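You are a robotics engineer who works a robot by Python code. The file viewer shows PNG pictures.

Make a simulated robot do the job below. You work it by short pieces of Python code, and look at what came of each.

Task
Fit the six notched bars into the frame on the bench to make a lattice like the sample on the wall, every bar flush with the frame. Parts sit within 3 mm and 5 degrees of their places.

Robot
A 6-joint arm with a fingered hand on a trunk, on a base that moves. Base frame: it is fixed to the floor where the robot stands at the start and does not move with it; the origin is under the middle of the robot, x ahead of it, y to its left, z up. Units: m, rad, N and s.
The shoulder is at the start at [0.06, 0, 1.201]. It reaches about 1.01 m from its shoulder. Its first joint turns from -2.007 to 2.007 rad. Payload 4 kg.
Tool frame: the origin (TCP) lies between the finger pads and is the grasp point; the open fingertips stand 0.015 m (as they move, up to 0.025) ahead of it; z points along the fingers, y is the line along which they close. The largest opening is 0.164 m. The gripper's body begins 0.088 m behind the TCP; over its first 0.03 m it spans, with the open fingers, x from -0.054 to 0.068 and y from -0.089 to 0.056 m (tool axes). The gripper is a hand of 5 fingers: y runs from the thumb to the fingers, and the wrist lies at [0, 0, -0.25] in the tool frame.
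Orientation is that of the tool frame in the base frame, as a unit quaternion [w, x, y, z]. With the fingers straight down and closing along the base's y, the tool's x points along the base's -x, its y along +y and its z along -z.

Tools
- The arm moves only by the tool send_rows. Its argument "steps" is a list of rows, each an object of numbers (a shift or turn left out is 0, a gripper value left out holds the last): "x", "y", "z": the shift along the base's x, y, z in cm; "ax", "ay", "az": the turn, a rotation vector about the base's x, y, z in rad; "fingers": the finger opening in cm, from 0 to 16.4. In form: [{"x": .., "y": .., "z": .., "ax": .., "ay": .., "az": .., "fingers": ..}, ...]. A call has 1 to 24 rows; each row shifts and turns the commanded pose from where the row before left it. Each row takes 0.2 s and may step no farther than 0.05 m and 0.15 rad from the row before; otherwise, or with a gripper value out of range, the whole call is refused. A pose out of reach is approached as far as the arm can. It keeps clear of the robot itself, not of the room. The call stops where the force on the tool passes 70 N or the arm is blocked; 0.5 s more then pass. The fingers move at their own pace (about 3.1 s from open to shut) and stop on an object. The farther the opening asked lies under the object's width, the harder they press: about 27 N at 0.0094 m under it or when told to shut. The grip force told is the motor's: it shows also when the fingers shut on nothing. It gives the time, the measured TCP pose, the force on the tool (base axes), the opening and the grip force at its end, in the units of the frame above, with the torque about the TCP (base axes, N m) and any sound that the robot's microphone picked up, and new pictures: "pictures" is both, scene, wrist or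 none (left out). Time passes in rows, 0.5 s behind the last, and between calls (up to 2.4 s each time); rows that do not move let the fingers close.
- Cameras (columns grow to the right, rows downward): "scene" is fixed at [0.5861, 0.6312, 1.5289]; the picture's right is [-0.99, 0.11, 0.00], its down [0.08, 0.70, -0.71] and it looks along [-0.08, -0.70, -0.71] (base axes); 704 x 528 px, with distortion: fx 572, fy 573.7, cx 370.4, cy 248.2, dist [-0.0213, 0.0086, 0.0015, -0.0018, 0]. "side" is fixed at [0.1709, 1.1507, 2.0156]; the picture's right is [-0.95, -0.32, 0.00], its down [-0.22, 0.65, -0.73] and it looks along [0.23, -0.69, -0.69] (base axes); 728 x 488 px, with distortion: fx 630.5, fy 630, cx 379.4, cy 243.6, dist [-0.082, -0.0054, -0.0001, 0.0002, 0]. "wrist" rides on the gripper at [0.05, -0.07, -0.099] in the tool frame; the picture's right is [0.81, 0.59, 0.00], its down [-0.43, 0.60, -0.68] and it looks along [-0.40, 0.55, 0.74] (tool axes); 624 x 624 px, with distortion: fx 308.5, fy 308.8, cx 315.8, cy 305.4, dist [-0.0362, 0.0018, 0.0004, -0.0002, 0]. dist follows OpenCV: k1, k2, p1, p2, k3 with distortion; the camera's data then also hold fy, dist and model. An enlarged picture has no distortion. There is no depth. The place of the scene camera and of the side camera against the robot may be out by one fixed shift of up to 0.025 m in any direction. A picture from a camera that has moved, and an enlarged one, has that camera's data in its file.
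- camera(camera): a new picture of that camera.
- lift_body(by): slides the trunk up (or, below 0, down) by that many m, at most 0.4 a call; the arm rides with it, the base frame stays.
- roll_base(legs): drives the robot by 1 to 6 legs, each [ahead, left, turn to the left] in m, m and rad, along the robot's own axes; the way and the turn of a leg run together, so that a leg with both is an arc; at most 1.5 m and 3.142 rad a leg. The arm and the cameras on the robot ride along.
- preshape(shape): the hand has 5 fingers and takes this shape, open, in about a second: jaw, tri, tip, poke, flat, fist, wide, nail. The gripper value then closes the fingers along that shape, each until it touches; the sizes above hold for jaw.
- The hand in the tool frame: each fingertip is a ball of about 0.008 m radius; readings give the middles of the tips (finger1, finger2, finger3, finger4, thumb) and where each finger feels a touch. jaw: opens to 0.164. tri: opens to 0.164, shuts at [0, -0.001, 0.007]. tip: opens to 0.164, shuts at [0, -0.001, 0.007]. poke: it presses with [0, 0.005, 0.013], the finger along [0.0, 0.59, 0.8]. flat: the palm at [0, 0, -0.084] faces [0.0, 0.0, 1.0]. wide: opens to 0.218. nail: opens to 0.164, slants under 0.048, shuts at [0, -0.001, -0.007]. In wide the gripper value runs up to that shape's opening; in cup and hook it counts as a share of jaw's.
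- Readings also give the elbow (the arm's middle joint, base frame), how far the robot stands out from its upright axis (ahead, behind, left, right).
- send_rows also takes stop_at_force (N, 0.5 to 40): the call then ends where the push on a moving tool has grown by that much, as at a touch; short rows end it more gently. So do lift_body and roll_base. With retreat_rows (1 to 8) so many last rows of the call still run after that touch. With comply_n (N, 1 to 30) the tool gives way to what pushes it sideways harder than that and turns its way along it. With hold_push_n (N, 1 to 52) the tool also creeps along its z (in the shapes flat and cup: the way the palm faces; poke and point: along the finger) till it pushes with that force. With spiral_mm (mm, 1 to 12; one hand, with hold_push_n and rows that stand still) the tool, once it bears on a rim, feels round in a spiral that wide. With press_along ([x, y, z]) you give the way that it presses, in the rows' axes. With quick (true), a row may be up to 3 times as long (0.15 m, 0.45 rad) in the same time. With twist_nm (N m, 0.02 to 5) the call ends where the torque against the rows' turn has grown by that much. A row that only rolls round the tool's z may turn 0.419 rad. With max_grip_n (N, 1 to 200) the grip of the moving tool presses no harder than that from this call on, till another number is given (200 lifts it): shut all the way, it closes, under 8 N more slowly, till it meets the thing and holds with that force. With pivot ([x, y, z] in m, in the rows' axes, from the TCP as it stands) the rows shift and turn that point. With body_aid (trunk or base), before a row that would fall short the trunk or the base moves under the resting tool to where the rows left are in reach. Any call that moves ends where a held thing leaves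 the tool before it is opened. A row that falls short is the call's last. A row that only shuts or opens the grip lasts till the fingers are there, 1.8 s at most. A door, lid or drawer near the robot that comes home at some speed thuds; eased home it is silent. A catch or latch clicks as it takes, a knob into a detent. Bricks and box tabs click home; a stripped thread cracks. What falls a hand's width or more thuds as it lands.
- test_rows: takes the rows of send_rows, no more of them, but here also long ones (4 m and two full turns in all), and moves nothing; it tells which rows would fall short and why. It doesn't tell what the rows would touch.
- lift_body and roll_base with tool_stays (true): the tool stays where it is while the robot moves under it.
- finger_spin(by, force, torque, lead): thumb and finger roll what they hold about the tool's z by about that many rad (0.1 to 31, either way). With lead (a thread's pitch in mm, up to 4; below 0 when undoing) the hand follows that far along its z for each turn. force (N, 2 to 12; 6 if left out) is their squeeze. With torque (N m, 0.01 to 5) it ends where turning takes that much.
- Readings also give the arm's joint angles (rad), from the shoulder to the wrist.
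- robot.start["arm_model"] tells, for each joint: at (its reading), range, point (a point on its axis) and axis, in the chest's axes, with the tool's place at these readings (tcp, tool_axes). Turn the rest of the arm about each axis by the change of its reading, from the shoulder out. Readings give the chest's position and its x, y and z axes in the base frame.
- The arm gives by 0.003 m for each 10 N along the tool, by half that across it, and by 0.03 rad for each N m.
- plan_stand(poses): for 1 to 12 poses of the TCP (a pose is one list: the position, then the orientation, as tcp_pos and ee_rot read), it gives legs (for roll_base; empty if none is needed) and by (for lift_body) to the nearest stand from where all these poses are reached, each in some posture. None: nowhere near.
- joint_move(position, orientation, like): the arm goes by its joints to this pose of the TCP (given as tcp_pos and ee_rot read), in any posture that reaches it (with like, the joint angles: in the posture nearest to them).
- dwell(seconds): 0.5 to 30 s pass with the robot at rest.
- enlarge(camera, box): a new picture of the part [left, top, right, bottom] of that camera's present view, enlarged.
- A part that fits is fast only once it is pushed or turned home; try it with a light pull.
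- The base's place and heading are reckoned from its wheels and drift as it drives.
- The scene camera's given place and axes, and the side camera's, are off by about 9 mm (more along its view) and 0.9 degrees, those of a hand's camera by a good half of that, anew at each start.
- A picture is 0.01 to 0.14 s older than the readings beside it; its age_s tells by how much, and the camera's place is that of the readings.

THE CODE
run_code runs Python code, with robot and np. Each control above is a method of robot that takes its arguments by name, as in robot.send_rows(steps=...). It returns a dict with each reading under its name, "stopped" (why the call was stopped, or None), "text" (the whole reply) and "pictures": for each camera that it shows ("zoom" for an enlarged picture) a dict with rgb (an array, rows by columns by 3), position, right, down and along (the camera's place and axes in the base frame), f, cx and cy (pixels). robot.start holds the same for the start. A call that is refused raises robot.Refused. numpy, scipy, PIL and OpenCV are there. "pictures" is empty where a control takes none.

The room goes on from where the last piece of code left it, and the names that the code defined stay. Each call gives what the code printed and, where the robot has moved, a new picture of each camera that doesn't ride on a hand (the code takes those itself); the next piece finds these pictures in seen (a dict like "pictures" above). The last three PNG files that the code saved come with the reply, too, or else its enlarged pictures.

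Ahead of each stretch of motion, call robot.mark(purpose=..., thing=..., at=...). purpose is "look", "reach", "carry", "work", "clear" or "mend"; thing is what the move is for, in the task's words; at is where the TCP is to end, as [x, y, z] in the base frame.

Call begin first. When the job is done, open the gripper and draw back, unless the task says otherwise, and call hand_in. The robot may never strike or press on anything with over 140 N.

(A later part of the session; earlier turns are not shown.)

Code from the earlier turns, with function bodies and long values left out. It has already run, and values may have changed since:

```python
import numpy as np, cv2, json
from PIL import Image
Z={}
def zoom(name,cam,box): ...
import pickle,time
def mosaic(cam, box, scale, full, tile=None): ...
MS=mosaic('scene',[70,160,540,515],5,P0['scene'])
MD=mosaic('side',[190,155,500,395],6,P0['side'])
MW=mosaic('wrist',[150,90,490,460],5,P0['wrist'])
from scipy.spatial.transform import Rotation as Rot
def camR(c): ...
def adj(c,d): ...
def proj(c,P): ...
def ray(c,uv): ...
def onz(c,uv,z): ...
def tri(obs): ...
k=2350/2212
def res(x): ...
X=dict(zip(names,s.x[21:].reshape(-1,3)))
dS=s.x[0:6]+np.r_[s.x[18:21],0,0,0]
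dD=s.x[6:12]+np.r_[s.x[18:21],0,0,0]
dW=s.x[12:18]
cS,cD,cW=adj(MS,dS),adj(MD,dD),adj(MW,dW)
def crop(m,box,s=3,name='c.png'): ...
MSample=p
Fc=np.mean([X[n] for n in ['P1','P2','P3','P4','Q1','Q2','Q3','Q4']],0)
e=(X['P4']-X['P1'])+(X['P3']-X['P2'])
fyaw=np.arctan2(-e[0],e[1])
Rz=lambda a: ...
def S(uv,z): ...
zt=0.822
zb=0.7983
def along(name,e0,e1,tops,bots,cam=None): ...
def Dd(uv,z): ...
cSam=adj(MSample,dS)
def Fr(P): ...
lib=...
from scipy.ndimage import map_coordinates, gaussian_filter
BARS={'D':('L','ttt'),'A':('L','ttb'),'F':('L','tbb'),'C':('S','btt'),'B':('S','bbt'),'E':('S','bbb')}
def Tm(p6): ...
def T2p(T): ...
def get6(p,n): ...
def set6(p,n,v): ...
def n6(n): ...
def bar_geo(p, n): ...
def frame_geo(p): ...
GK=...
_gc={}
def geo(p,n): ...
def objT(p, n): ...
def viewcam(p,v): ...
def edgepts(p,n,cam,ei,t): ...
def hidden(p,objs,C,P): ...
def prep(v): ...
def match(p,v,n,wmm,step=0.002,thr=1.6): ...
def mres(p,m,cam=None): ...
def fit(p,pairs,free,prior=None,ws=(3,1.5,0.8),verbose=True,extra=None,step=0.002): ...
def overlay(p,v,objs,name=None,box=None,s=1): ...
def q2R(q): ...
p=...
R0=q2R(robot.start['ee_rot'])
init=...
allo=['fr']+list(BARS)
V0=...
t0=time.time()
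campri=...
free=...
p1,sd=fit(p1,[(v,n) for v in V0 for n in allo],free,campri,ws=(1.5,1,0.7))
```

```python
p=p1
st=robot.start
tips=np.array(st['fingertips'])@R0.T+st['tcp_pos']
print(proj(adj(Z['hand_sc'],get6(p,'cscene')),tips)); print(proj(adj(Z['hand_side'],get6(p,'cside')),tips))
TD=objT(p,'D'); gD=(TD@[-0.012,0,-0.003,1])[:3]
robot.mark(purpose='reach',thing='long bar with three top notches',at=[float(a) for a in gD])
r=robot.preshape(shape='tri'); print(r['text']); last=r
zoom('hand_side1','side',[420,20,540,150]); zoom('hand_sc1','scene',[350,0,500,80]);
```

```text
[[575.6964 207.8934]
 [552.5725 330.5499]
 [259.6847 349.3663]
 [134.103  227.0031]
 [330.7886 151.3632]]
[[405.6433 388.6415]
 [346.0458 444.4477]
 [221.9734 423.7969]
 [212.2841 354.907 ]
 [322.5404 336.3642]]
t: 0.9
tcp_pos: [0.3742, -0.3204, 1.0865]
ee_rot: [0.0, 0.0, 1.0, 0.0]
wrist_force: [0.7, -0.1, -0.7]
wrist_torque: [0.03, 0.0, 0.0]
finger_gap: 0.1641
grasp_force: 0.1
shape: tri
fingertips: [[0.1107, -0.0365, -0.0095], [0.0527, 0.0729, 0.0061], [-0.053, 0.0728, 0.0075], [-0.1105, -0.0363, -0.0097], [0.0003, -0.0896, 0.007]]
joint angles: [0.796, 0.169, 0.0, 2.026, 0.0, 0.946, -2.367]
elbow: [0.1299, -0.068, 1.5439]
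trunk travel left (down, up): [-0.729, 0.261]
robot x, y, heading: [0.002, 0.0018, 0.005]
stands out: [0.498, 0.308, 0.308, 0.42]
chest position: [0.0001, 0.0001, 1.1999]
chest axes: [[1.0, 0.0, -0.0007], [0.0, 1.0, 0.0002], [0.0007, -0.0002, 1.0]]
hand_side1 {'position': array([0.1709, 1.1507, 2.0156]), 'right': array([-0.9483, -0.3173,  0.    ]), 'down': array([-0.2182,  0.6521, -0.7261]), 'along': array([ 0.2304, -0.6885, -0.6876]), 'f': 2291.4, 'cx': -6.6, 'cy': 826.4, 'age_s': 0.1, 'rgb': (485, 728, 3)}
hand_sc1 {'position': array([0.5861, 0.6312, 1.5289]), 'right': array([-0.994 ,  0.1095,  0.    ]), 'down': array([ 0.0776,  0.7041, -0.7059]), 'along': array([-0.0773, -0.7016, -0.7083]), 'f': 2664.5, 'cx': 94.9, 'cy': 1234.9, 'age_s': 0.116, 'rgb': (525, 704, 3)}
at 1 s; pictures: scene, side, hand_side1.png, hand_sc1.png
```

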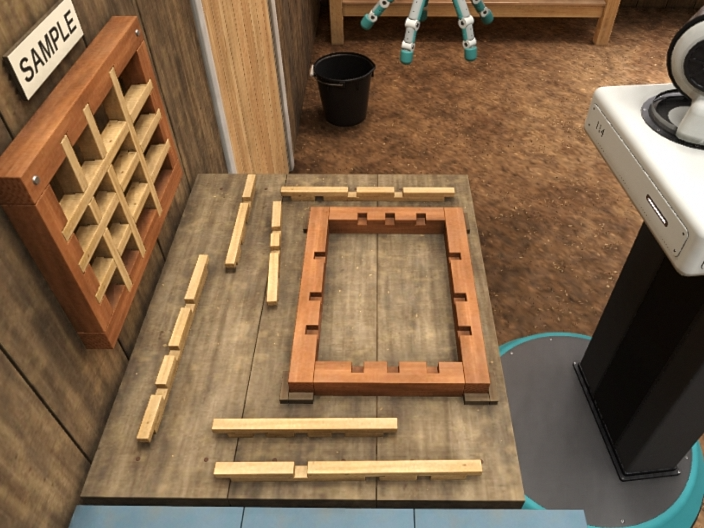

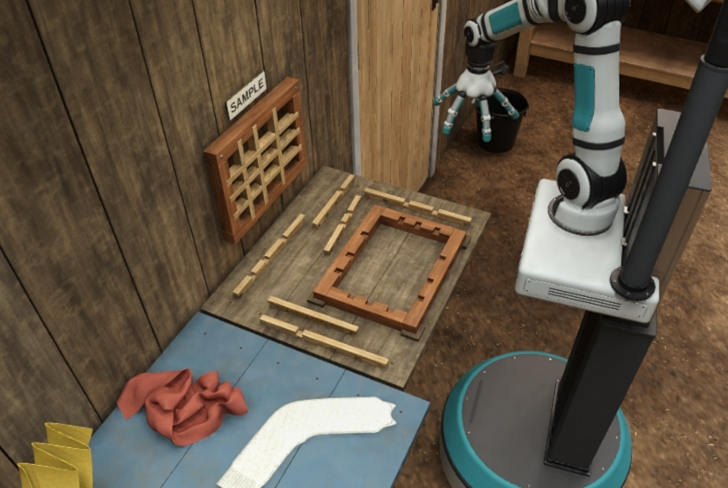

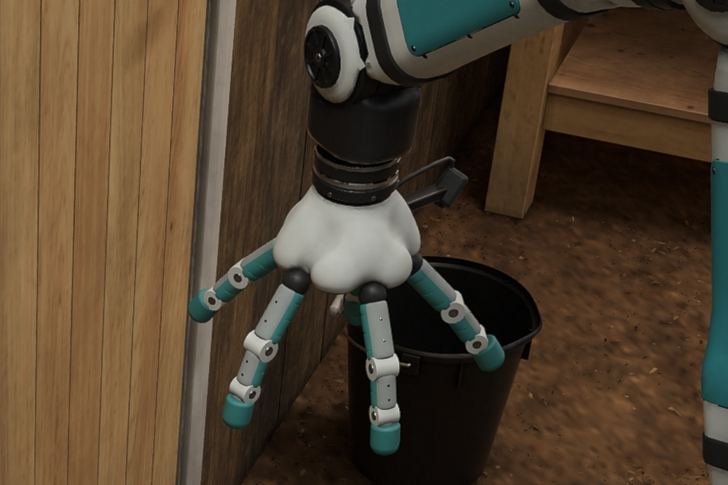

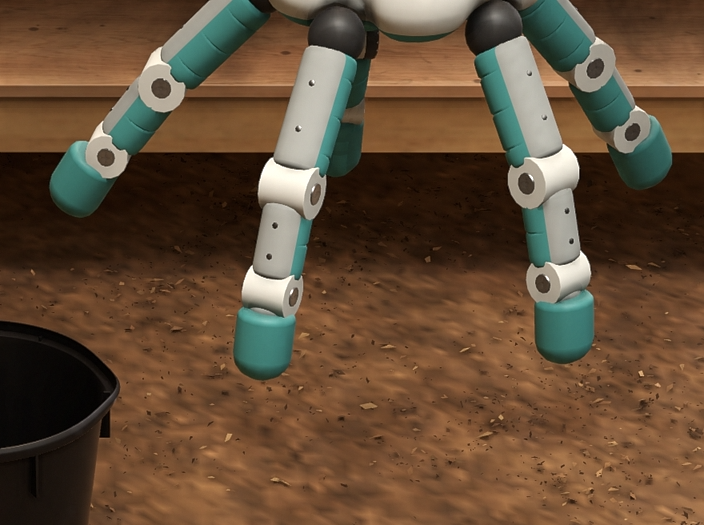

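```python
lib2=r'''
from scipy.spatial.transform import Slerp
from math import comb
def F2B(q): return (objT(p,'fr')@np.r_[q,1])[:3]
def B2F(P): return (np.linalg.inv(objT(p,'fr'))@np.r_[P,1])[:3]
def toolR(yaw_y,tilt=0.0):
    # yaw_y: heading of the tool's y in the base frame; tilt>0: fingers lean toward the tool's +y
    y=np.array([np.cos(yaw_y),np.sin(yaw_y),0]);z=np.array([0,0,-1.]);x=np.cross(y,z)
    return np.array([x,y*np.cos(tilt)-z*np.sin(tilt),z*np.cos(tilt)+y*np.sin(tilt)]).T
def ease(t): return 0.5-0.5*np.cos(np.pi*np.clip(t,0,1))
def rows_from(poses,fing=None):
    P,R=cmd;rows=[]
    for i,(P1,R1) in enumerate(poses):
        d=(P1-P)*100;a=Rot.from_matrix(R1@R.T).as_rotvec()
        row=dict(x=float(d[0]),y=float(d[1]),z=float(d[2]),ax=float(a[0]),ay=float(a[1]),az=float(a[2]))
        if fing is not None:
            f=fing[i] if np.ndim(fing) else fing
            if f is not None: row['fingers']=float(f)
        rows.append(row);P,R=P1,R1
    return rows
def curve(ctrl,R1,rot=(0,1),vmax=0.047,wmax=0.14,nmin=2,yawdir=None,start=None):
    P0_,R0_=start or cmd
    C=np.array([P0_]+list(ctrl));n=len(C)-1;u=np.linspace(0,1,400)
    B=sum(comb(n,i)*((1-u)**(n-i)*u**i)[:,None]*C[i] for i in range(n+1))
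    s=np.r_[0,np.cumsum(np.linalg.norm(np.diff(B,axis=0),axis=1))+1e-12*np.arange(1,400)];s/=s[-1]
    rv=Rot.from_matrix(R1@R0_.T).as_rotvec()
    if yawdir is not None and rv[2]*yawdir<0: rv=rv*(1-2*np.pi/np.linalg.norm(rv))
    def prof(t,a=0.3):
        t=np.clip(t,0,1);v=1/(1-a)
        return np.where(t<a,v*t*t/(2*a),np.where(t>1-a,1-v*(1-t)**2/(2*a),v*(t-a/2)))
    for N in range(nmin,80):
        t=np.arange(N+1)/N;e=prof(t)
        Ps=np.stack([np.interp(e,s,B[:,j]) for j in range(3)],1);f=prof((t-rot[0])/(rot[1]-rot[0]),0.2)
        if np.linalg.norm(np.diff(Ps,axis=0),axis=1).max()<=vmax and np.diff(f).max()*np.linalg.norm(rv)<=wmax: break
    return [(Ps[i],Rot.from_rotvec(rv*f[i]).as_matrix()@R0_) for i in range(1,N+1)]
def brief(r):
    R=q2R(r['ee_rot'])
    print('t',r['t'],'stopped',r['stopped'],'tcp',r['tcp_pos'],'err mm',np.round((np.array(r['tcp_pos'])-cmd[0])*1000,1),'rot err',np.round(Rot.from_matrix(R@cmd[1].T).as_rotvec(),4),'F',r['wrist_force'],'T',r['wrist_torque'],'gap',r['finger_gap'],'grip',r['grasp_force'])
    print('   '+' | '.join(l for l in r['text'].split('\n') if not l.startswith(('t:','tcp_pos','ee_rot','wrist_','finger_gap','grasp_f','shape','elbow','trunk','robot x','stands','chest'))))
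def go(poses,fing=None,**kw):
    global cmd,last
    rows=rows_from(poses,fing)
    for i in range(0,len(rows),24):
        r=robot.send_rows(steps=rows[i:i+24],**kw);last=r
        if r['stopped']:
            cmd=(np.array(r['tcp_pos']),q2R(r['ee_rot']));break
        cmd=poses[min(i+23,len(poses)-1)]
    brief(r);return r
def mark(purpose,thing,at): robot.mark(purpose=purpose,thing=thing,at=[round(float(a),4) for a in at])
vid=[0]
def view(kind,pts,objs,scale=None,pad=14):
    full=robot.camera(camera=kind);rr=full;full=full['pictures'][kind]
    vid[0]+=1;v=dict(id=kind[:2]+str(vid[0]),kind=kind,objs=objs,cam=full)
    if kind=='wrist': v['Rt']=q2R(last['ee_rot']);v['tcp']=np.array(last['tcp_pos'])
    H,W=full['rgb'].shape[:2]
    if pts is None: box=[0,0,W,H]
    else:
        uv=proj(viewcam(p,v),pts);box=[int(max(0,uv[:,0].min()-pad)),int(max(0,uv[:,1].min()-pad)),int(min(W,uv[:,0].max()+pad)),int(min(H,uv[:,1].max()+pad))]
    sc=scale or {'scene':4,'side':5,'wrist':2}[kind]
    box[2]=max(box[2],int(np.ceil(box[0]+W/sc)));box[3]=max(box[3],int(np.ceil(box[1]+H/sc)))
    v['cam']=mosaic(kind,box,sc,full);return v
def corners(n,dz=0):
    E,_=geo(p,n);T=objT(p,n);return E[:,0]@T[:3,:3].T+T[:3,3]+[0,0,dz]
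'''
open('lib2.py','w').write(lib2); exec(lib2)
cmd=(np.array([0.3743,-0.3203,1.0863]),toolR(np.pi/2))
TD=objT(p,'D'); yawD=np.arctan2(TD[1,0],TD[0,0])-np.pi/2
RD=toolR(yawD,np.radians(15))
tipmid=(TD@[-0.007,0,-0.009,1])[:3]
gD=tipmid-RD@[0,-0.002,0.007]
hov=gD-RD[:,2]*0.045
path=curve([np.array([0.55,-0.12,1.06]),gD-RD[:,2]*0.16+[-0.02,0,0],hov],RD,rot=(0,0.8))
print(len(path),gD,hov,B2F(hov))
print(robot.test_rows(steps=rows_from(path,3.6))['text'])
for P,R in path: print(B2F(P),[round(B2F(P+R@q)[0],3) for q in ([0,.056,-.084],[-.12,-.036,-.01],[0,.05,-.27],[-.06,.08,.007])])
```

```text
20 [0.8164 0.0752 0.8204] [0.8049 0.0769 0.8638] [0.308  0.0891 0.0301]
every row is in reach
fingertips at the last pose, as now bent (base frame): [[0.783, 0.192, 0.863], [0.883, 0.119, 0.876], [0.869, 0.014, 0.876], [0.752, -0.028, 0.863], [0.72, 0.089, 0.834]]
[-0.0708 -0.3526  0.2522] [np.float64(-0.076), np.float64(0.052), np.float64(-0.076), np.float64(-0.019)]
[-0.0643 -0.3431  0.251 ] [np.float64(-0.067), np.float64(0.057), np.float64(-0.069), np.float64(-0.007)]
[-0.0533 -0.3273  0.2489] [np.float64(-0.051), np.float64(0.064), np.float64(-0.056), np.float64(0.012)]
[-0.0378 -0.3053  0.2455] [np.float64(-0.03), np.float64(0.072), np.float64(-0.04), np.float64(0.037)]
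[-0.0179 -0.2772  0.2407] [np.float64(-0.005), np.float64(0.083), np.float64(-0.019), np.float64(0.065)]
[ 0.0068 -0.2432  0.234 ] [np.float64(0.025), np.float64(0.097), np.float64(0.006), np.float64(0.097)]
[ 0.0339 -0.2064  0.2255] [np.float64(0.056), np.float64(0.111), np.float64(0.033), np.float64(0.129)]
[ 0.0612 -0.1701  0.2159] [np.float64(0.087), np.float64(0.125), np.float64(0.059), np.float64(0.159)]
[ 0.0888 -0.1343  0.2051] [np.float64(0.118), np.float64(0.137), np.float64(0.085), np.float64(0.188)]
[ 0.1165 -0.0992  0.1929] [np.float64(0.148), np.float64(0.149), np.float64(0.11), np.float64(0.216)]
[ 0.1445 -0.0648  0.179 ] [np.float64(0.178), np.float64(0.161), np.float64(0.135), np.float64(0.242)]
[ 0.1727 -0.0314  0.1634] [np.float64(0.207), np.float64(0.172), np.float64(0.16), np.float64(0.266)]
[0.2011 0.0007 0.1454] [np.float64(0.235), np.float64(0.184), np.float64(0.185), np.float64(0.289)]
[0.2295 0.0309 0.1245] [np.float64(0.263), np.float64(0.199), np.float64(0.21), np.float64(0.312)]
[0.2554 0.0559 0.1019] [np.float64(0.288), np.float64(0.218), np.float64(0.234), np.float64(0.334)]
[0.2761 0.0732 0.0799] [np.float64(0.308), np.float64(0.236), np.float64(0.254), np.float64(0.354)]
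[0.2913 0.0833 0.0599] [np.float64(0.324), np.float64(0.251), np.float64(0.27), np.float64(0.369)]
[0.3011 0.0878 0.0439] [np.float64(0.333), np.float64(0.261), np.float64(0.28), np.float64(0.379)]
[0.3064 0.089  0.0336] [np.float64(0.339), np.float64(0.266), np.float64(0.285), np.float64(0.384)]
[0.308  0.0891 0.0301] [np.float64(0.34), np.float64(0.268), np.float64(0.286), np.float64(0.386)]
at 1 s; pictures: scene, side
```

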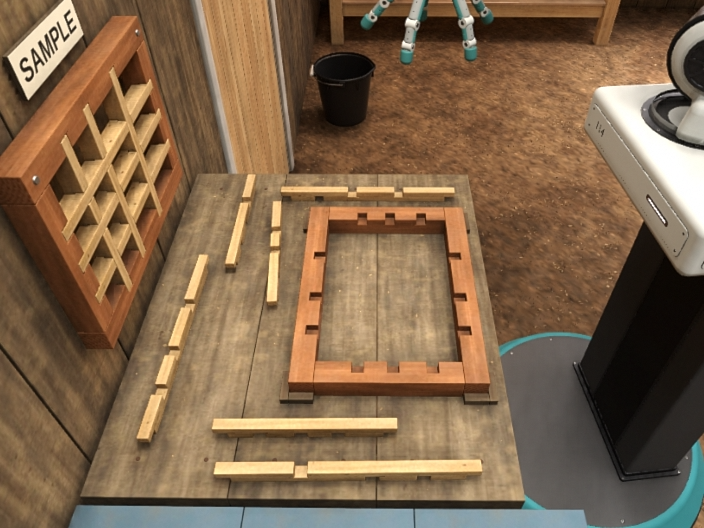

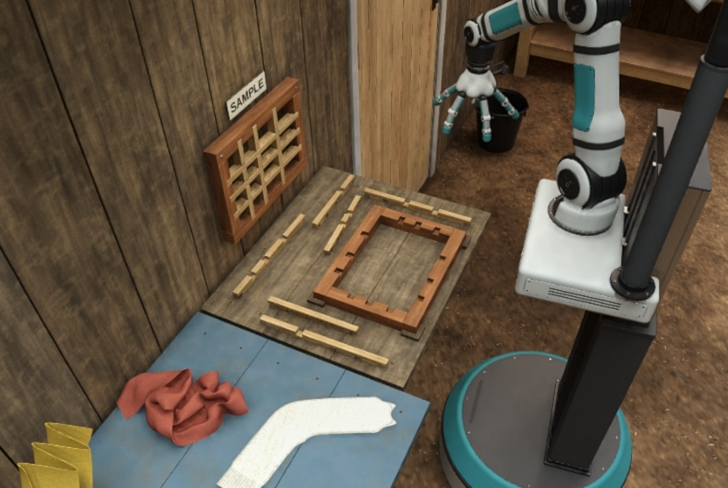

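```python
r=go(path,3.6,pictures='wrist')
Image.fromarray(r['pictures']['wrist']['rgb']).save('w.png')
zoom('z1','scene',[90,190,330,420]); zoom('z2','side',[200,120,400,310]);
```

```text
t 6.0 stopped None tcp [0.8049, 0.0767, 0.8633] err mm [-0.  -0.2 -0.5] rot err [-0.0045  0.0006  0.0024] F [0.5, -0.1, -0.1] T [0.0, 0.0, 0.01] gap 0.0371 grip 0.1
   fingertips: [[0.1111, -0.0371, -0.0104], [0.0157, 0.0199, 0.0059], [-0.0153, 0.0204, 0.0063], [-0.1114, -0.0375, -0.0117], [-0.0004, -0.0264, 0.0058]] | joint angles: [-0.124, 1.129, 0.0, 1.073, -0.108, 0.688, 0.339] | joints allow a turn about the tool's z of: [2.618, -3.316]
z1 {'position': array([0.5861, 0.6312, 1.5289]), 'right': array([-0.994 ,  0.1095,  0.    ]), 'down': array([ 0.0776,  0.7041, -0.7059]), 'along': array([-0.0773, -0.7016, -0.7083]), 'f': 1304.6, 'cx': 718.5, 'cy': 133.3, 'age_s': 0.091, 'rgb': (525, 704, 3)}
z2 {'position': array([0.1709, 1.1507, 2.0156]), 'right': array([-0.9483, -0.3173,  0.    ]), 'down': array([-0.2182,  0.6521, -0.7261]), 'along': array([ 0.2304, -0.6885, -0.6876]), 'f': 1594.4, 'cx': 566.9, 'cy': 315.9, 'age_s': 0.075, 'rgb': (485, 728, 3)}
at 6 s; pictures: scene, side, w.png, z1.png, z2.png
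```

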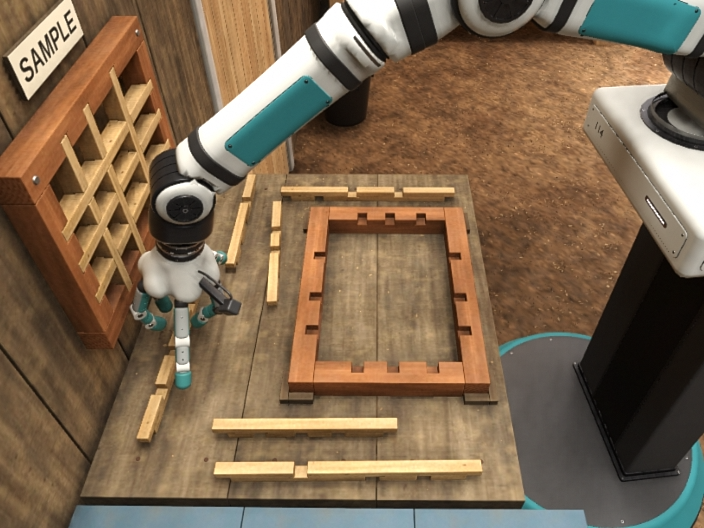

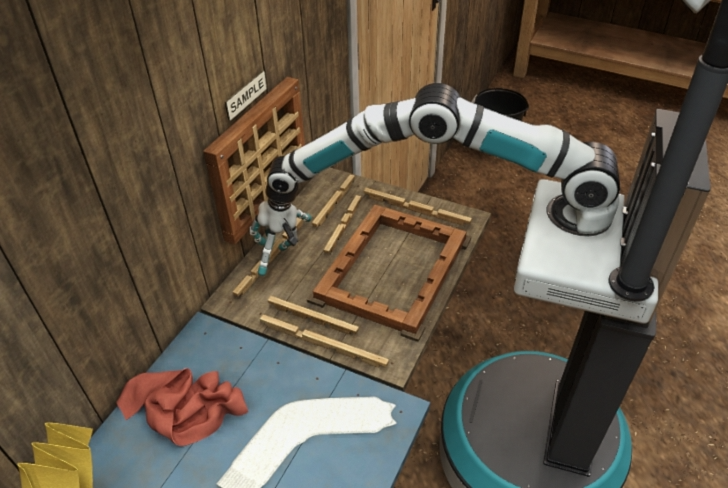

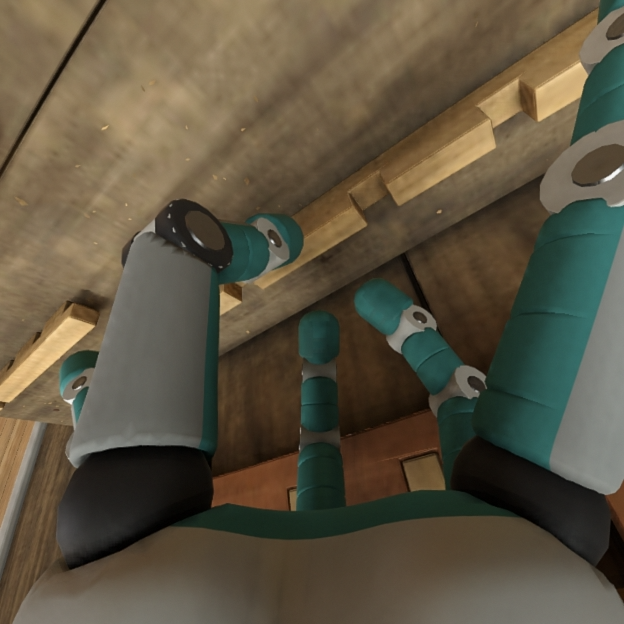

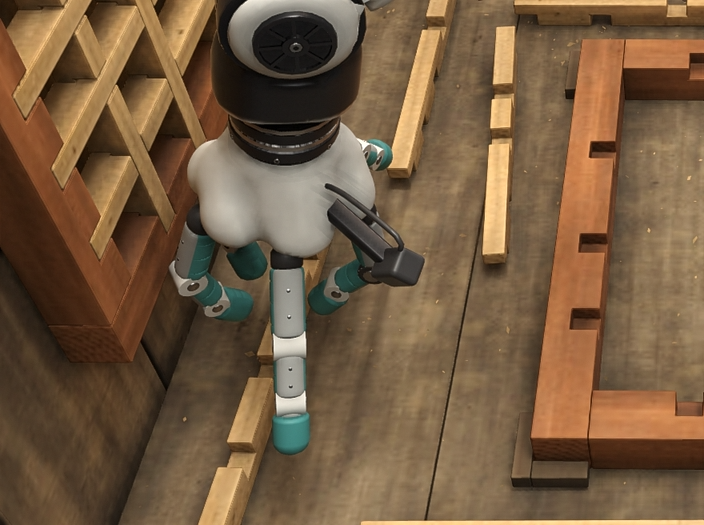

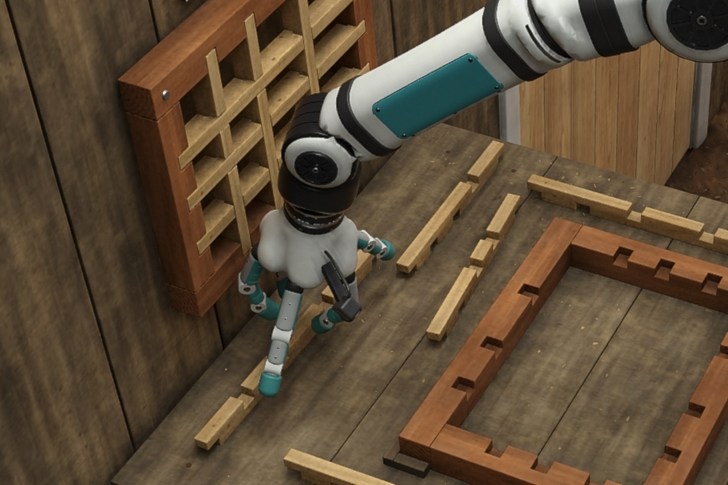

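```python
V0[2]['tcp']=np.array(robot.start['tcp_pos'])
vw1=view('wrist',None,allo,scale=2)
p2=dict(p); set6(p2,vw1['id'],np.zeros(6))
p2,sd=fit(p2,[(vw1,n) for n in 'DB'],n6(vw1['id']),{a:(0,0.005 if i<3 else .01) for i,a in enumerate(n6(vw1['id']))},ws=(4,2,1,.7))
print(get6(p2,vw1['id']))
overlay(p2,vw1,['D','B'],'o1.png')
a=adj(Z['z1'],get6(p,'cscene')); b=adj(Z['z2'],get6(p,'cside'))
Rt=q2R(last['ee_rot'])
for nm,u1,u2 in [('f2 mid',(188,279),(247,287)),('f2 dist',(218,302),(262,309)),('f2 tip',(240,306),(274,314)),('thumb tip',(321,304),(319,326)),('f1 tip',(291,439),(270,386))]:
    P=tri([(a,u1),(b,u2)]);print(nm,B2F(P),P[2],Rt.T@(P-last['tcp_pos']))
ms=view('scene',np.array([F2B([.36,.2,.07]),F2B([.25,.2,0]),F2B([.36,-.2,.12])]),allo,scale=5); Image.fromarray(ms['cam']['rgb']).save('o2.png')
```

```text
wr1/D 137/153 0.05mm | wr1/B 96/107 0.08mm
[ 0.0004  0.001   0.0016 -0.0006  0.0018  0.0003]
f2 mid [0.353  0.1133 0.0602] 0.8939110109656949 [ 0.0251  0.0509 -0.0182]
f2 dist [0.3512 0.0977 0.0164] 0.8501087277871769 [0.0097 0.0381 0.0238]
f2 tip [0.3373 0.0977 0.0137] 0.8473836304832455 [0.0094 0.0239 0.0228]
thumb tip [0.286  0.0924 0.0109] 0.8445963090468273 [ 0.003  -0.0262  0.0123]
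f1 tip [0.2713 0.2076 0.0349] 0.8685853710148606 [ 0.1178 -0.0365 -0.0158]
at 6 s; pictures: o1.png, o2.png
```

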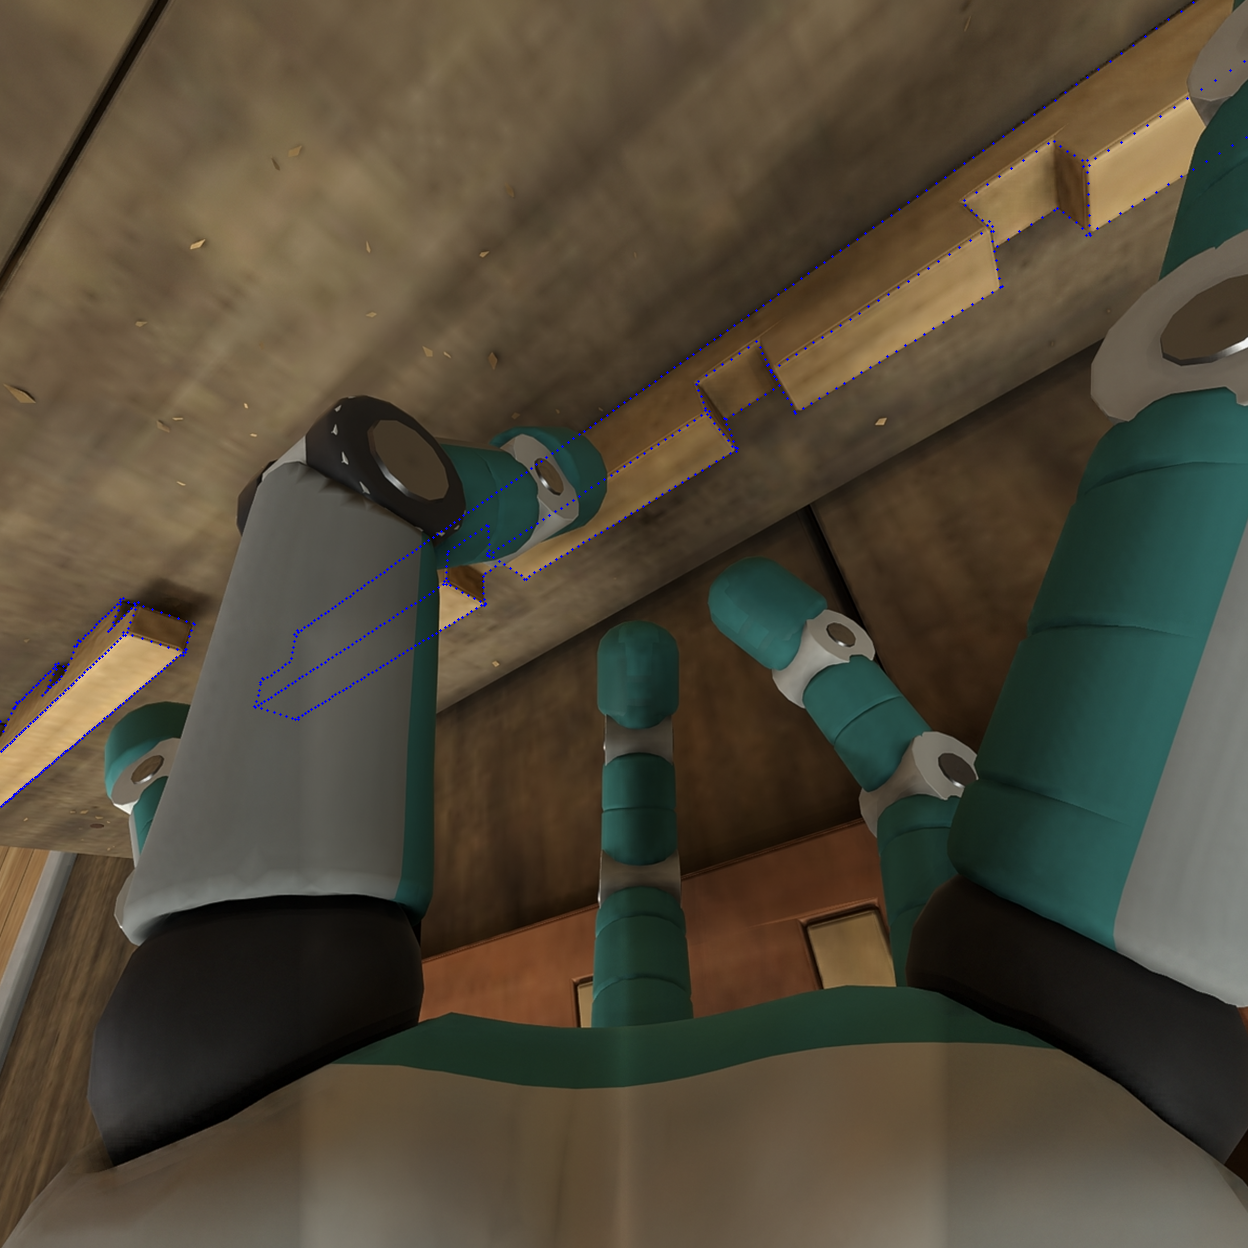

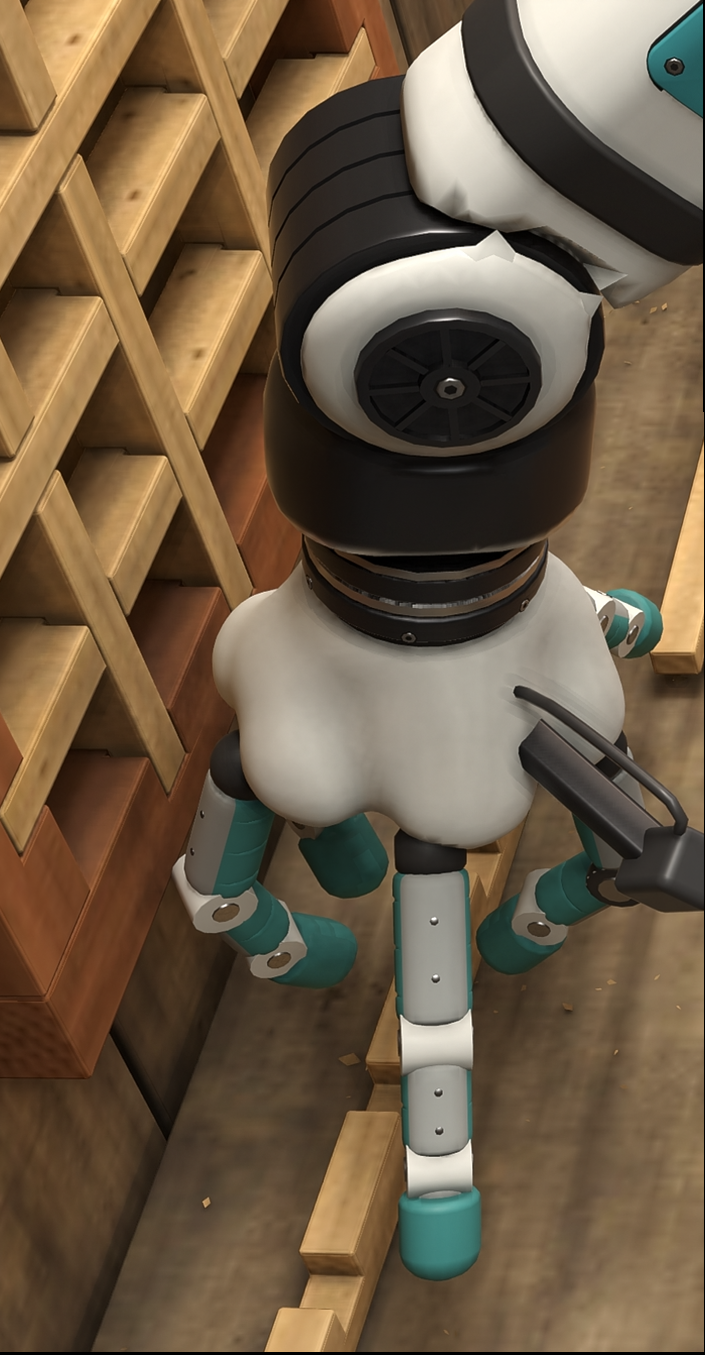

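```python
cw_=viewcam(p2,vw1); cs_=viewcam(p2,ms)
dv=get6(p2,vw1['id']); tcpv=np.array(last['tcp_pos'])+dv[:3]
for nm,u1,u2 in [('f2 mid disc',(226,912),(958,770)),('f2 dist disc',(279,960),(841,635)),('thumb dist disc',(538,929),(546,475))]:
    P=tri([(cs_,u1),(cw_,u2)]);print(nm,B2F(P),P[2],Rt.T@(P-tcpv),proj(cs_,P),proj(cw_,P))
# sample lower front edge: planes from the two cameras
def plane(c,u1,u2):
    n=np.cross(ray(c,u1),ray(c,u2));n/=np.linalg.norm(n);return n,n@c['position']
n1,d1=plane(cw_,(425,961),(860,821)); n2,d2=plane(cs_,(92,1076),(262,640))
vv=objT(p,'fr')[:3,1]
for v_ in (0.05,0.1,0.15):
    P=np.linalg.solve([n1,n2,vv],[d1,d2,vv@F2B([0,v_,0])]);print('edge',B2F(P),P[2],Rt.T@(P-tcpv))
```

```text
f2 mid disc [0.3394 0.1312 0.0767] 0.9103542005686092 [ 0.0416  0.041  -0.0363] [[225.97   911.4916]] [[958.3491 769.3077]]
f2 dist disc [0.3365 0.1221 0.0439] 0.8776234276837854 [ 0.0326  0.0299 -0.0053] [[278.7639 958.8898]] [[841.5473 633.5819]]
thumb dist disc [0.2712 0.0994 0.0295] 0.8631906133385912 [ 0.0086 -0.0365 -0.0081] [[537.7   928.414]] [[546.11   473.8182]]
edge [0.3597 0.05   0.0752] 0.9089041735447109 [-0.0391  0.0618 -0.0289]
edge [0.3594 0.1    0.0752] 0.9089401974315339 [ 0.0108  0.0605 -0.0295]
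edge [0.3591 0.15   0.0753] 0.9089762213183569 [ 0.0608  0.0593 -0.0301]
at 6 s; pictures: none, as the robot has not moved
```

```python
set6(p2,'w0',np.zeros(6))
WV=[(V0[2],allo),(vw1,['D','B'])]
def calib(p2,fixedpairs=None):
    pri=dict(campri)
    for v,_ in WV: pri.update({a:(0,0.0004 if i<3 else .002) for i,a in enumerate(n6(v['id']))})
    pri.update({'fr.rx':(0,.001),'fr.ry':(0,.001)})
    free=GK+[n+'.'+a for n in BARS for a in ('x','y','z','rz')]+n6('cscene')+n6('cside')+n6('cw')+n6('fr')+[a for v,_ in WV for a in n6(v['id'])]
    return fit(p2,[(v,n) for v in V0[:2] for n in allo]+[(v,n) for v,o in WV for n in o],free,pri,ws=(1,0.7))
p,sd=calib(p2)
for n in ['fr','D','cscene','cside','cw','w0',vw1['id']]: print(n,get6(p,n),[round(sd.get(a,0)*1000,1) for a in n6(n)])
cw_=viewcam(p,vw1); cs_=viewcam(p,ms); tcpv=np.array(last['tcp_pos'])+get6(p,vw1['id'])[:3]
for nm,u1,u2 in [('f2 tip',(325,955),(754,602)),('thumb tip',(508,943),(562,470)),('f3 tip',(357,866),(638,661))]:
    P=tri([(cs_,u1),(cw_,u2)]);print(nm,B2F(P),P[2],Rt.T@(P-tcpv),proj(cs_,P),proj(cw_,P))
print(last['fingertips'])
p_init=dict(p)
```

```text
s0/fr 836/887 0.04mm | s0/D 299/321 0.06mm | s0/A 224/241 0.09mm | s0/F 244/273 0.07mm | s0/C 211/237 0.12mm | s0/B 220/239 0.12mm | s0/E 181/191 0.05mm | d0/fr 903/982 0.07mm | d0/D 305/319 0.06mm | d0/A 266/308 0.11mm | d0/F 267/291 0.07mm | d0/C 221/254 0.08mm | d0/B 218/239 0.07mm | d0/E 201/227 0.07mm | w0/fr 678/731 0.05mm | w0/D 291/309 0.07mm | w0/A 264/280 0.03mm | w0/F 134/142 0.07mm | w0/C 244/257 0.05mm | w0/B 146/151 0.04mm | w0/E 157/173 0.15mm | wr1/D 135/153 0.05mm | wr1/B 94/107 0.08mm
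fr [ 0.4875  0.0253  0.8316 -0.0003  0.     -0.1186] [np.float64(1.5), np.float64(1.3), np.float64(3.3), np.float64(0.9), np.float64(0.9), np.float64(3.0)]
D [ 0.3209  0.0962 -0.0117  0.      0.      1.5469] [np.float64(1.0), np.float64(0.4), np.float64(0.2), 0, 0, np.float64(0.5)]
cscene [-0.0071  0.0051 -0.0054 -0.0046 -0.0032  0.002 ] [np.float64(3.1), np.float64(2.8), np.float64(3.3), np.float64(1.1), np.float64(1.0), np.float64(3.0)]
cside [-0.0091  0.0049  0.0034  0.0063  0.0009 -0.0123] [np.float64(5.2), np.float64(4.4), np.float64(4.4), np.float64(1.0), np.float64(1.0), np.float64(3.0)]
cw [ 0.0009 -0.0004  0.0001  0.0024  0.0066  0.0015] [np.float64(1.4), np.float64(1.6), np.float64(3.1), np.float64(2.0), np.float64(1.7), np.float64(3.1)]
w0 [ 0.     -0.     -0.0001 -0.0004  0.0014 -0.0005] [np.float64(0.4), np.float64(0.4), np.float64(0.4), np.float64(1.8), np.float64(1.7), np.float64(1.4)]
wr1 [ 0.      0.      0.0001 -0.0004  0.      0.0001] [np.float64(0.4), np.float64(0.4), np.float64(0.4), np.float64(1.7), np.float64(1.9), np.float64(1.5)]
f2 tip [0.3323 0.1089 0.0296] 0.861150862296351 [0.0207 0.0215 0.008 ] [[324.3512 951.9608]] [[755.3854 598.2935]]
thumb tip [0.2857 0.0931 0.0131] 0.8446382912356117 [ 0.0041 -0.0276  0.012 ] [[509.0853 944.9583]] [[561.7689 473.3946]]
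f3 tip [0.331  0.0766 0.0307] 0.8622508597289044 [-0.0115  0.021   0.0069] [[357.2158 863.4389]] [[639.6903 658.4256]]
[[0.1111, -0.0371, -0.0104], [0.0157, 0.0199, 0.0059], [-0.0153, 0.0204, 0.0063], [-0.1114, -0.0375, -0.0117], [-0.0004, -0.0264, 0.0058]]
at 6 s; pictures: none, as the robot has not moved
```

```python
TD=objT(p,'D'); TD[2,3]+=0.0012
yawD=np.arctan2(TD[1,0],TD[0,0])-np.pi/2
R12=toolR(yawD,np.radians(12))
fpos=(TD@[-0.007,-0.0190,-0.0045,1])[:3]     # middle between the two finger tips, behind the bar
g1=fpos-R12@[0,0.020,0.006]
print(B2F(g1),g1,'thumb',B2F(g1+R12@[0,-.0264,.006]),'palm',B2F(g1+R12@[0,.056,-.088]))
mark('reach','long bar with three top notches',g1)
path=curve([g1+[-0.002,0,0.018],g1],R12,vmax=0.012,rot=(0.2,1))
for P,R in path: print(B2F(P+R@[0,.02,.006]),B2F(P+R@[0,.056,-.088]),B2F(P+R@[0,.056,-.036]))
r=go(path,stop_at_force=5,pictures='wrist')
Image.fromarray(r['pictures']['wrist']['rgb']).save('w.png')
zoom('z1','scene',[110,270,250,400]);
```

```text
[ 0.3189  0.0892 -0.0133] [0.8147 0.0762 0.8183] thumb [ 0.2944  0.0898 -0.0246] palm [0.3554 0.0883 0.0844]
[0.3308 0.0883 0.0286] [0.3412 0.088  0.1288] [0.3547 0.0877 0.0785]
[0.3332 0.0884 0.0197] [0.3441 0.0881 0.1198] [0.3573 0.0878 0.0695]
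[0.3358 0.0885 0.0087] [0.348  0.0882 0.1086] [0.3606 0.0879 0.0581]
[ 0.338   0.0886 -0.0025] [0.3516 0.0882 0.0973] [0.3634 0.088  0.0466]
[ 0.3394  0.0887 -0.0118] [0.3543 0.0883 0.0878] [0.3655 0.0881 0.037 ]
[ 0.3397  0.0887 -0.015 ] [0.3554 0.0883 0.0844] [0.3662 0.0881 0.0336]
t 8.3 stopped None tcp [0.8151, 0.0762, 0.8203] err mm [0.4 0.  2. ] rot err [-0.0021  0.0022  0.0013] F [-1.5, 0.3, 3.5] T [0.01, 0.06, 0.01] gap 0.0374 grip 0.1
   fingertips: [[0.1111, -0.0371, -0.0104], [0.0157, 0.0199, 0.0059], [-0.0153, 0.0204, 0.0063], [-0.1114, -0.0375, -0.0117], [-0.0004, -0.0264, 0.0058]] | touch: [-, -, -, -, [0.0011, -0.0273, 0.0144]] | joint angles: [-0.119, 1.288, 0.0, 0.876, -0.077, 0.775, 0.307] | joints allow a turn about the tool's z of: [2.618, -3.316]
z1 {'position': array([0.5861, 0.6312, 1.5289]), 'right': array([-0.994 ,  0.1095,  0.    ]), 'down': array([ 0.0776,  0.7041, -0.7059]), 'along': array([-0.0773, -0.7016, -0.7083]), 'f': 2309.8, 'cx': 1121.6, 'cy': -87.3, 'age_s': 0.119, 'rgb': (525, 704, 3)}
at 8 s; pictures: scene, side, w.png, z1.png
```

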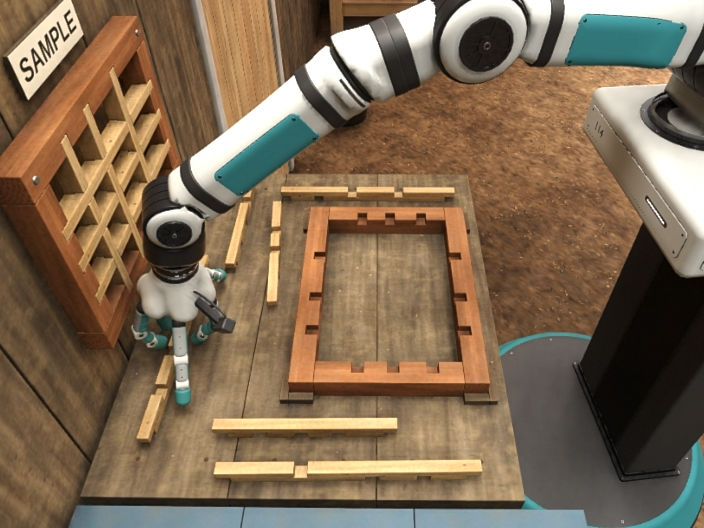

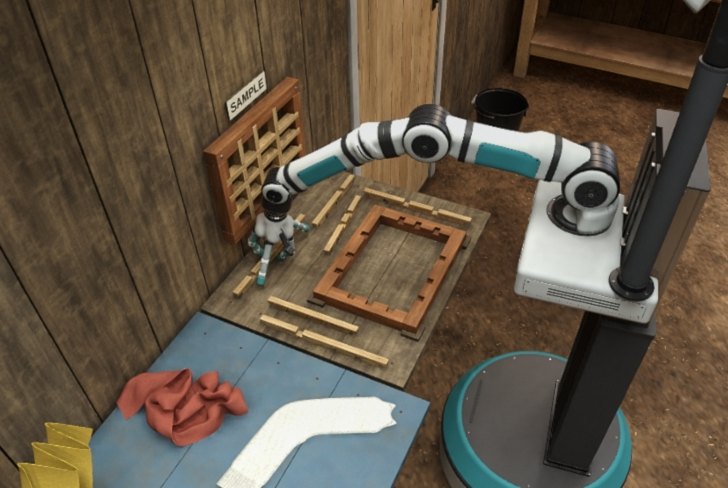

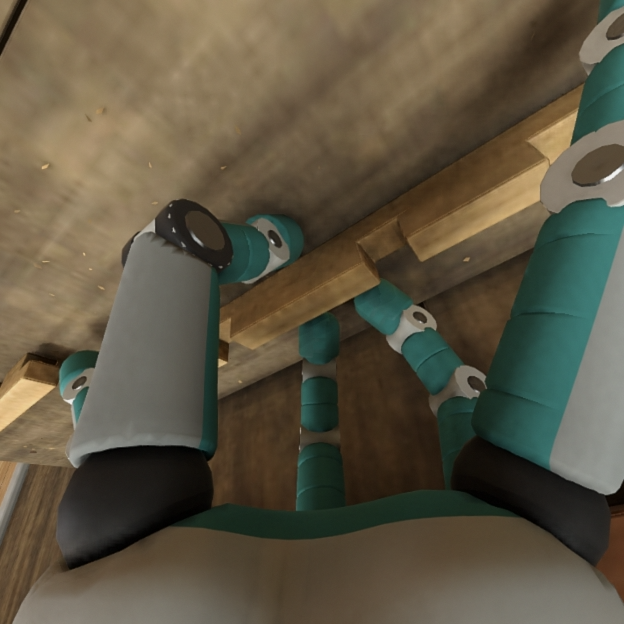

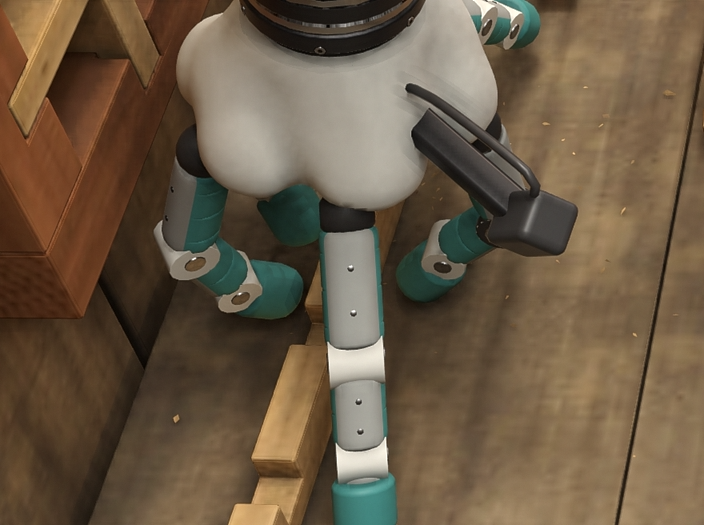

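```python
vw2=view('wrist',None,allo,scale=2)
p2=dict(p); set6(p2,vw2['id'],[0,0,-0.001,0,0,0])
p2,sd=fit(p2,[(vw2,n) for n in 'DB'],n6(vw2['id']),{a:(0,0.005 if i<3 else .01) for i,a in enumerate(n6(vw2['id']))},ws=(3,1.5,.7))
print(get6(p2,vw2['id']))
WV.append((vw2,['D','B']))
def calib(p2,more=[]):
    pri=dict(campri)
    for v,_ in WV: pri.update({a:(0,0.0004 if i<3 else .002) for i,a in enumerate(n6(v['id']))})
    pri.update({'fr.rx':(0,.0005),'fr.ry':(0,.0005),'fr.z':(0.836,0.0003)})
    free=GK+[n+'.'+a for n in BARS for a in ('x','y','z','rz')]+n6('cscene')+n6('cside')+n6('cw')+n6('fr')+[a for v,_ in WV for a in n6(v['id'])]
    return fit(p2,[(v,n) for v in V0[:2] for n in allo]+[(v,n) for v,o in WV for n in o],free,pri,ws=(1,0.7,0.7),verbose=False)
p,sd=calib(p2)
for n in ['fr','D','cscene','cside','cw']+[v['id'] for v,_ in WV]: print(n,get6(p,n),np.array([round(sd.get(a,0)*1000,1) for a in n6(n)]))
print({a:round(float(p[a])*1000,2) for a in GK})
p_init=dict(p)
TD=objT(p,'D'); Rt=q2R(last['ee_rot'])
for q in last['fingertips']: print((np.linalg.inv(TD)@np.r_[Rt@q+last['tcp_pos'],1])[:3])
```

```text
wr3/D 112/132 0.06mm | wr3/B 42/47 0.10mm
[-0.0004  0.     -0.0006  0.001   0.0032  0.0009]
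fr [ 0.4881  0.025   0.836  -0.0001  0.     -0.1193] [1.4 1.1 0.3 0.5 0.5 3. ]
D [ 0.3201  0.0959 -0.0117  0.      0.      1.5469] [0.8 0.3 0.1 0.  0.  0.5]
cscene [-0.0063  0.0031 -0.0026 -0.0045 -0.0032  0.0013] [3.  2.3 1.9 0.7 0.7 3. ]
cside [-0.0069  0.0018  0.005   0.0064  0.0008 -0.013 ] [5.  3.6 3.2 0.7 0.7 3. ]
cw [ 0.0002  0.0003 -0.0034  0.0022  0.0065  0.002 ] [1.1 1.4 0.7 1.8 1.5 3. ]
w0 [ 0.     -0.     -0.0001 -0.0005  0.0016 -0.0007] [0.4 0.4 0.4 1.7 1.5 1.3]
wr1 [ 0.0003 -0.      0.0004 -0.0008 -0.0014 -0.    ] [0.3 0.3 0.3 1.5 1.7 1.3]
wr3 [-0.0003  0.0001 -0.0002  0.0002  0.0013  0.0002] [0.3 0.3 0.3 1.5 1.8 1.4]
{'Uo': 140.11, 'Vo': 185.38, 'Ui': 105.59, 'Vi': 150.68, 'pl': 18.45, 'pw': 17.32, 'pd': 12.06, 'Ll': 168.74, 'Ls': 123.63, 'sh': 18.43, 'bw': 16.52, 'bh': 24.15, 'nw': 16.37, 'u0': -62.15, 'u1': -6.01, 'u2': 44.17, 'v0': -60.21, 'v1': 30.09, 'v2': 95.29}
[ 0.1048  0.0401 -0.0017]
[ 0.0095 -0.0192 -0.0057]
[-0.0215 -0.0199 -0.0059]
[-0.1177  0.0403 -0.    ]
[-0.0067  0.0261 -0.0151]
at 8 s; pictures: 102_zoom.png, 103_zoom.png, 104_zoom.png
```

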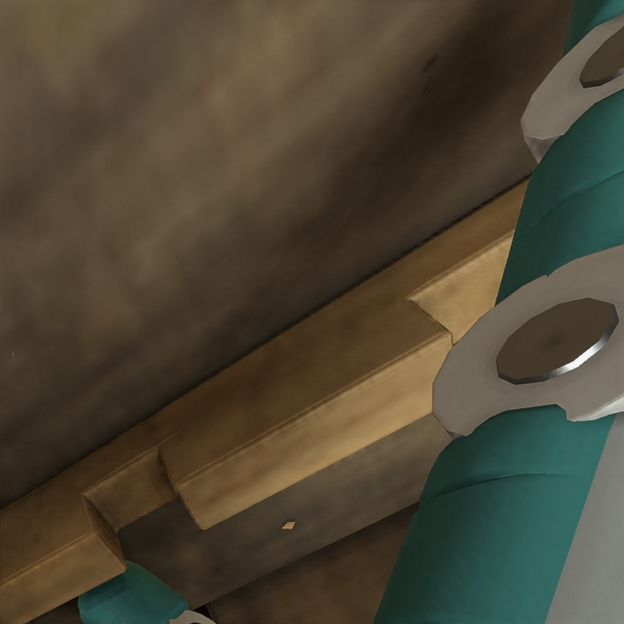

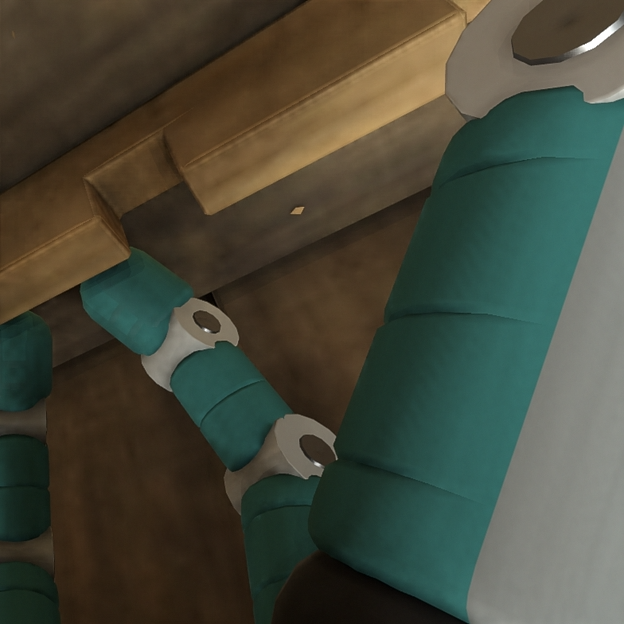

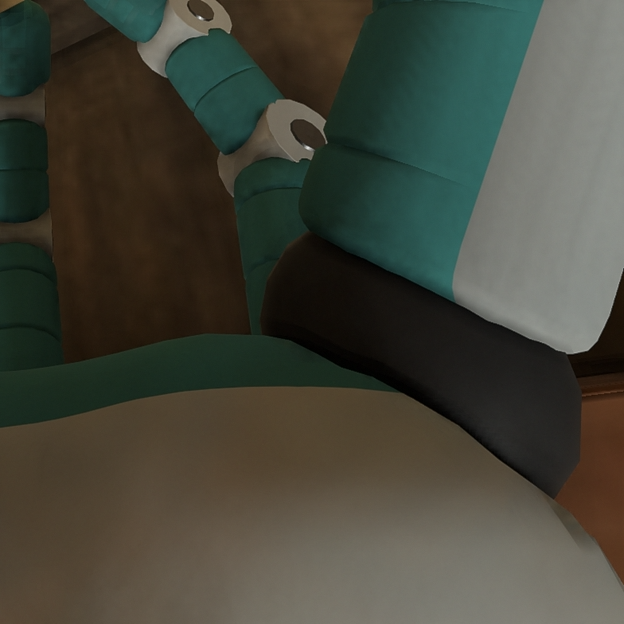

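```python
yawD=np.arctan2(TD[1,0],TD[0,0])-np.pi/2
path=[];fing=[]
for e in [0.06,0.2,0.4,0.62,0.82,0.95,1.0]:
    R=toolR(yawD,np.radians(12)*(1-e))
    f=(TD@[-0.006,-0.0195+0.0275*e,-0.0050-0.001*e,1])[:3]
    path.append((f-R@[0,0.020,0.006],R)); fing.append(3.6)
    print(B2F(path[-1][0]+R@[0,.056,-.088]),(path[-1][0]+R@[0,-.0264,.006])[2])
fing[-1]=0; path.append(path[-1]); fing.append(0)
mark('reach','long bar with three top notches',path[-1][0])
r=go(path,fing,max_grip_n=15,pictures='wrist')
Image.fromarray(r['pictures']['wrist']['rgb']).save('w.png')
zoom('z1','scene',[110,240,290,450]);
```

```text
[0.3547 0.0891 0.0825] 0.8101450525801556
[0.3538 0.0891 0.0818] 0.8113430075596119
[0.3524 0.0891 0.0807] 0.8130656253206844
[0.3508 0.0892 0.0793] 0.8149721580874648
[0.3494 0.0892 0.0778] 0.8167122837789244
[0.3484 0.0892 0.0768] 0.8178452239398544
[0.348  0.0893 0.0763] 0.8182811172105555
t 11.1 stopped None tcp [0.7895, 0.0792, 0.8239] err mm [ 0.7 -1.  -0.4] rot err [-0.0045 -0.0039  0.0015] F [0.0, 0.2, -0.1] T [0.01, 0.0, -0.01] gap 0.0171 grip 15.1
   fingertips: [[0.1067, -0.0345, -0.0056], [0.0074, 0.0126, 0.0048], [-0.0066, 0.0124, 0.0055], [-0.1071, -0.0355, -0.0061], [0.0002, -0.0148, 0.0061]] | touch: [-, [0.0068, 0.0067, 0.0071], [-0.0065, 0.0065, 0.0061], -, [0.0, -0.0101, 0.007]] | joint angles: [-0.108, 1.374, 0.0, 0.686, -0.002, 1.075, 0.253] | joints allow a turn about the tool's z of: [2.618, -3.142]
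z1 {'position': array([0.5861, 0.6312, 1.5289]), 'right': array([-0.994 ,  0.1095,  0.    ]), 'down': array([ 0.0776,  0.7041, -0.7059]), 'along': array([-0.0773, -0.7016, -0.7083]), 'f': 1429.2, 'cx': 778.3, 'cy': 20.9, 'age_s': 0.103, 'rgb': (525, 704, 3)}
at 11 s; pictures: scene, side, w.png, z1.png
```

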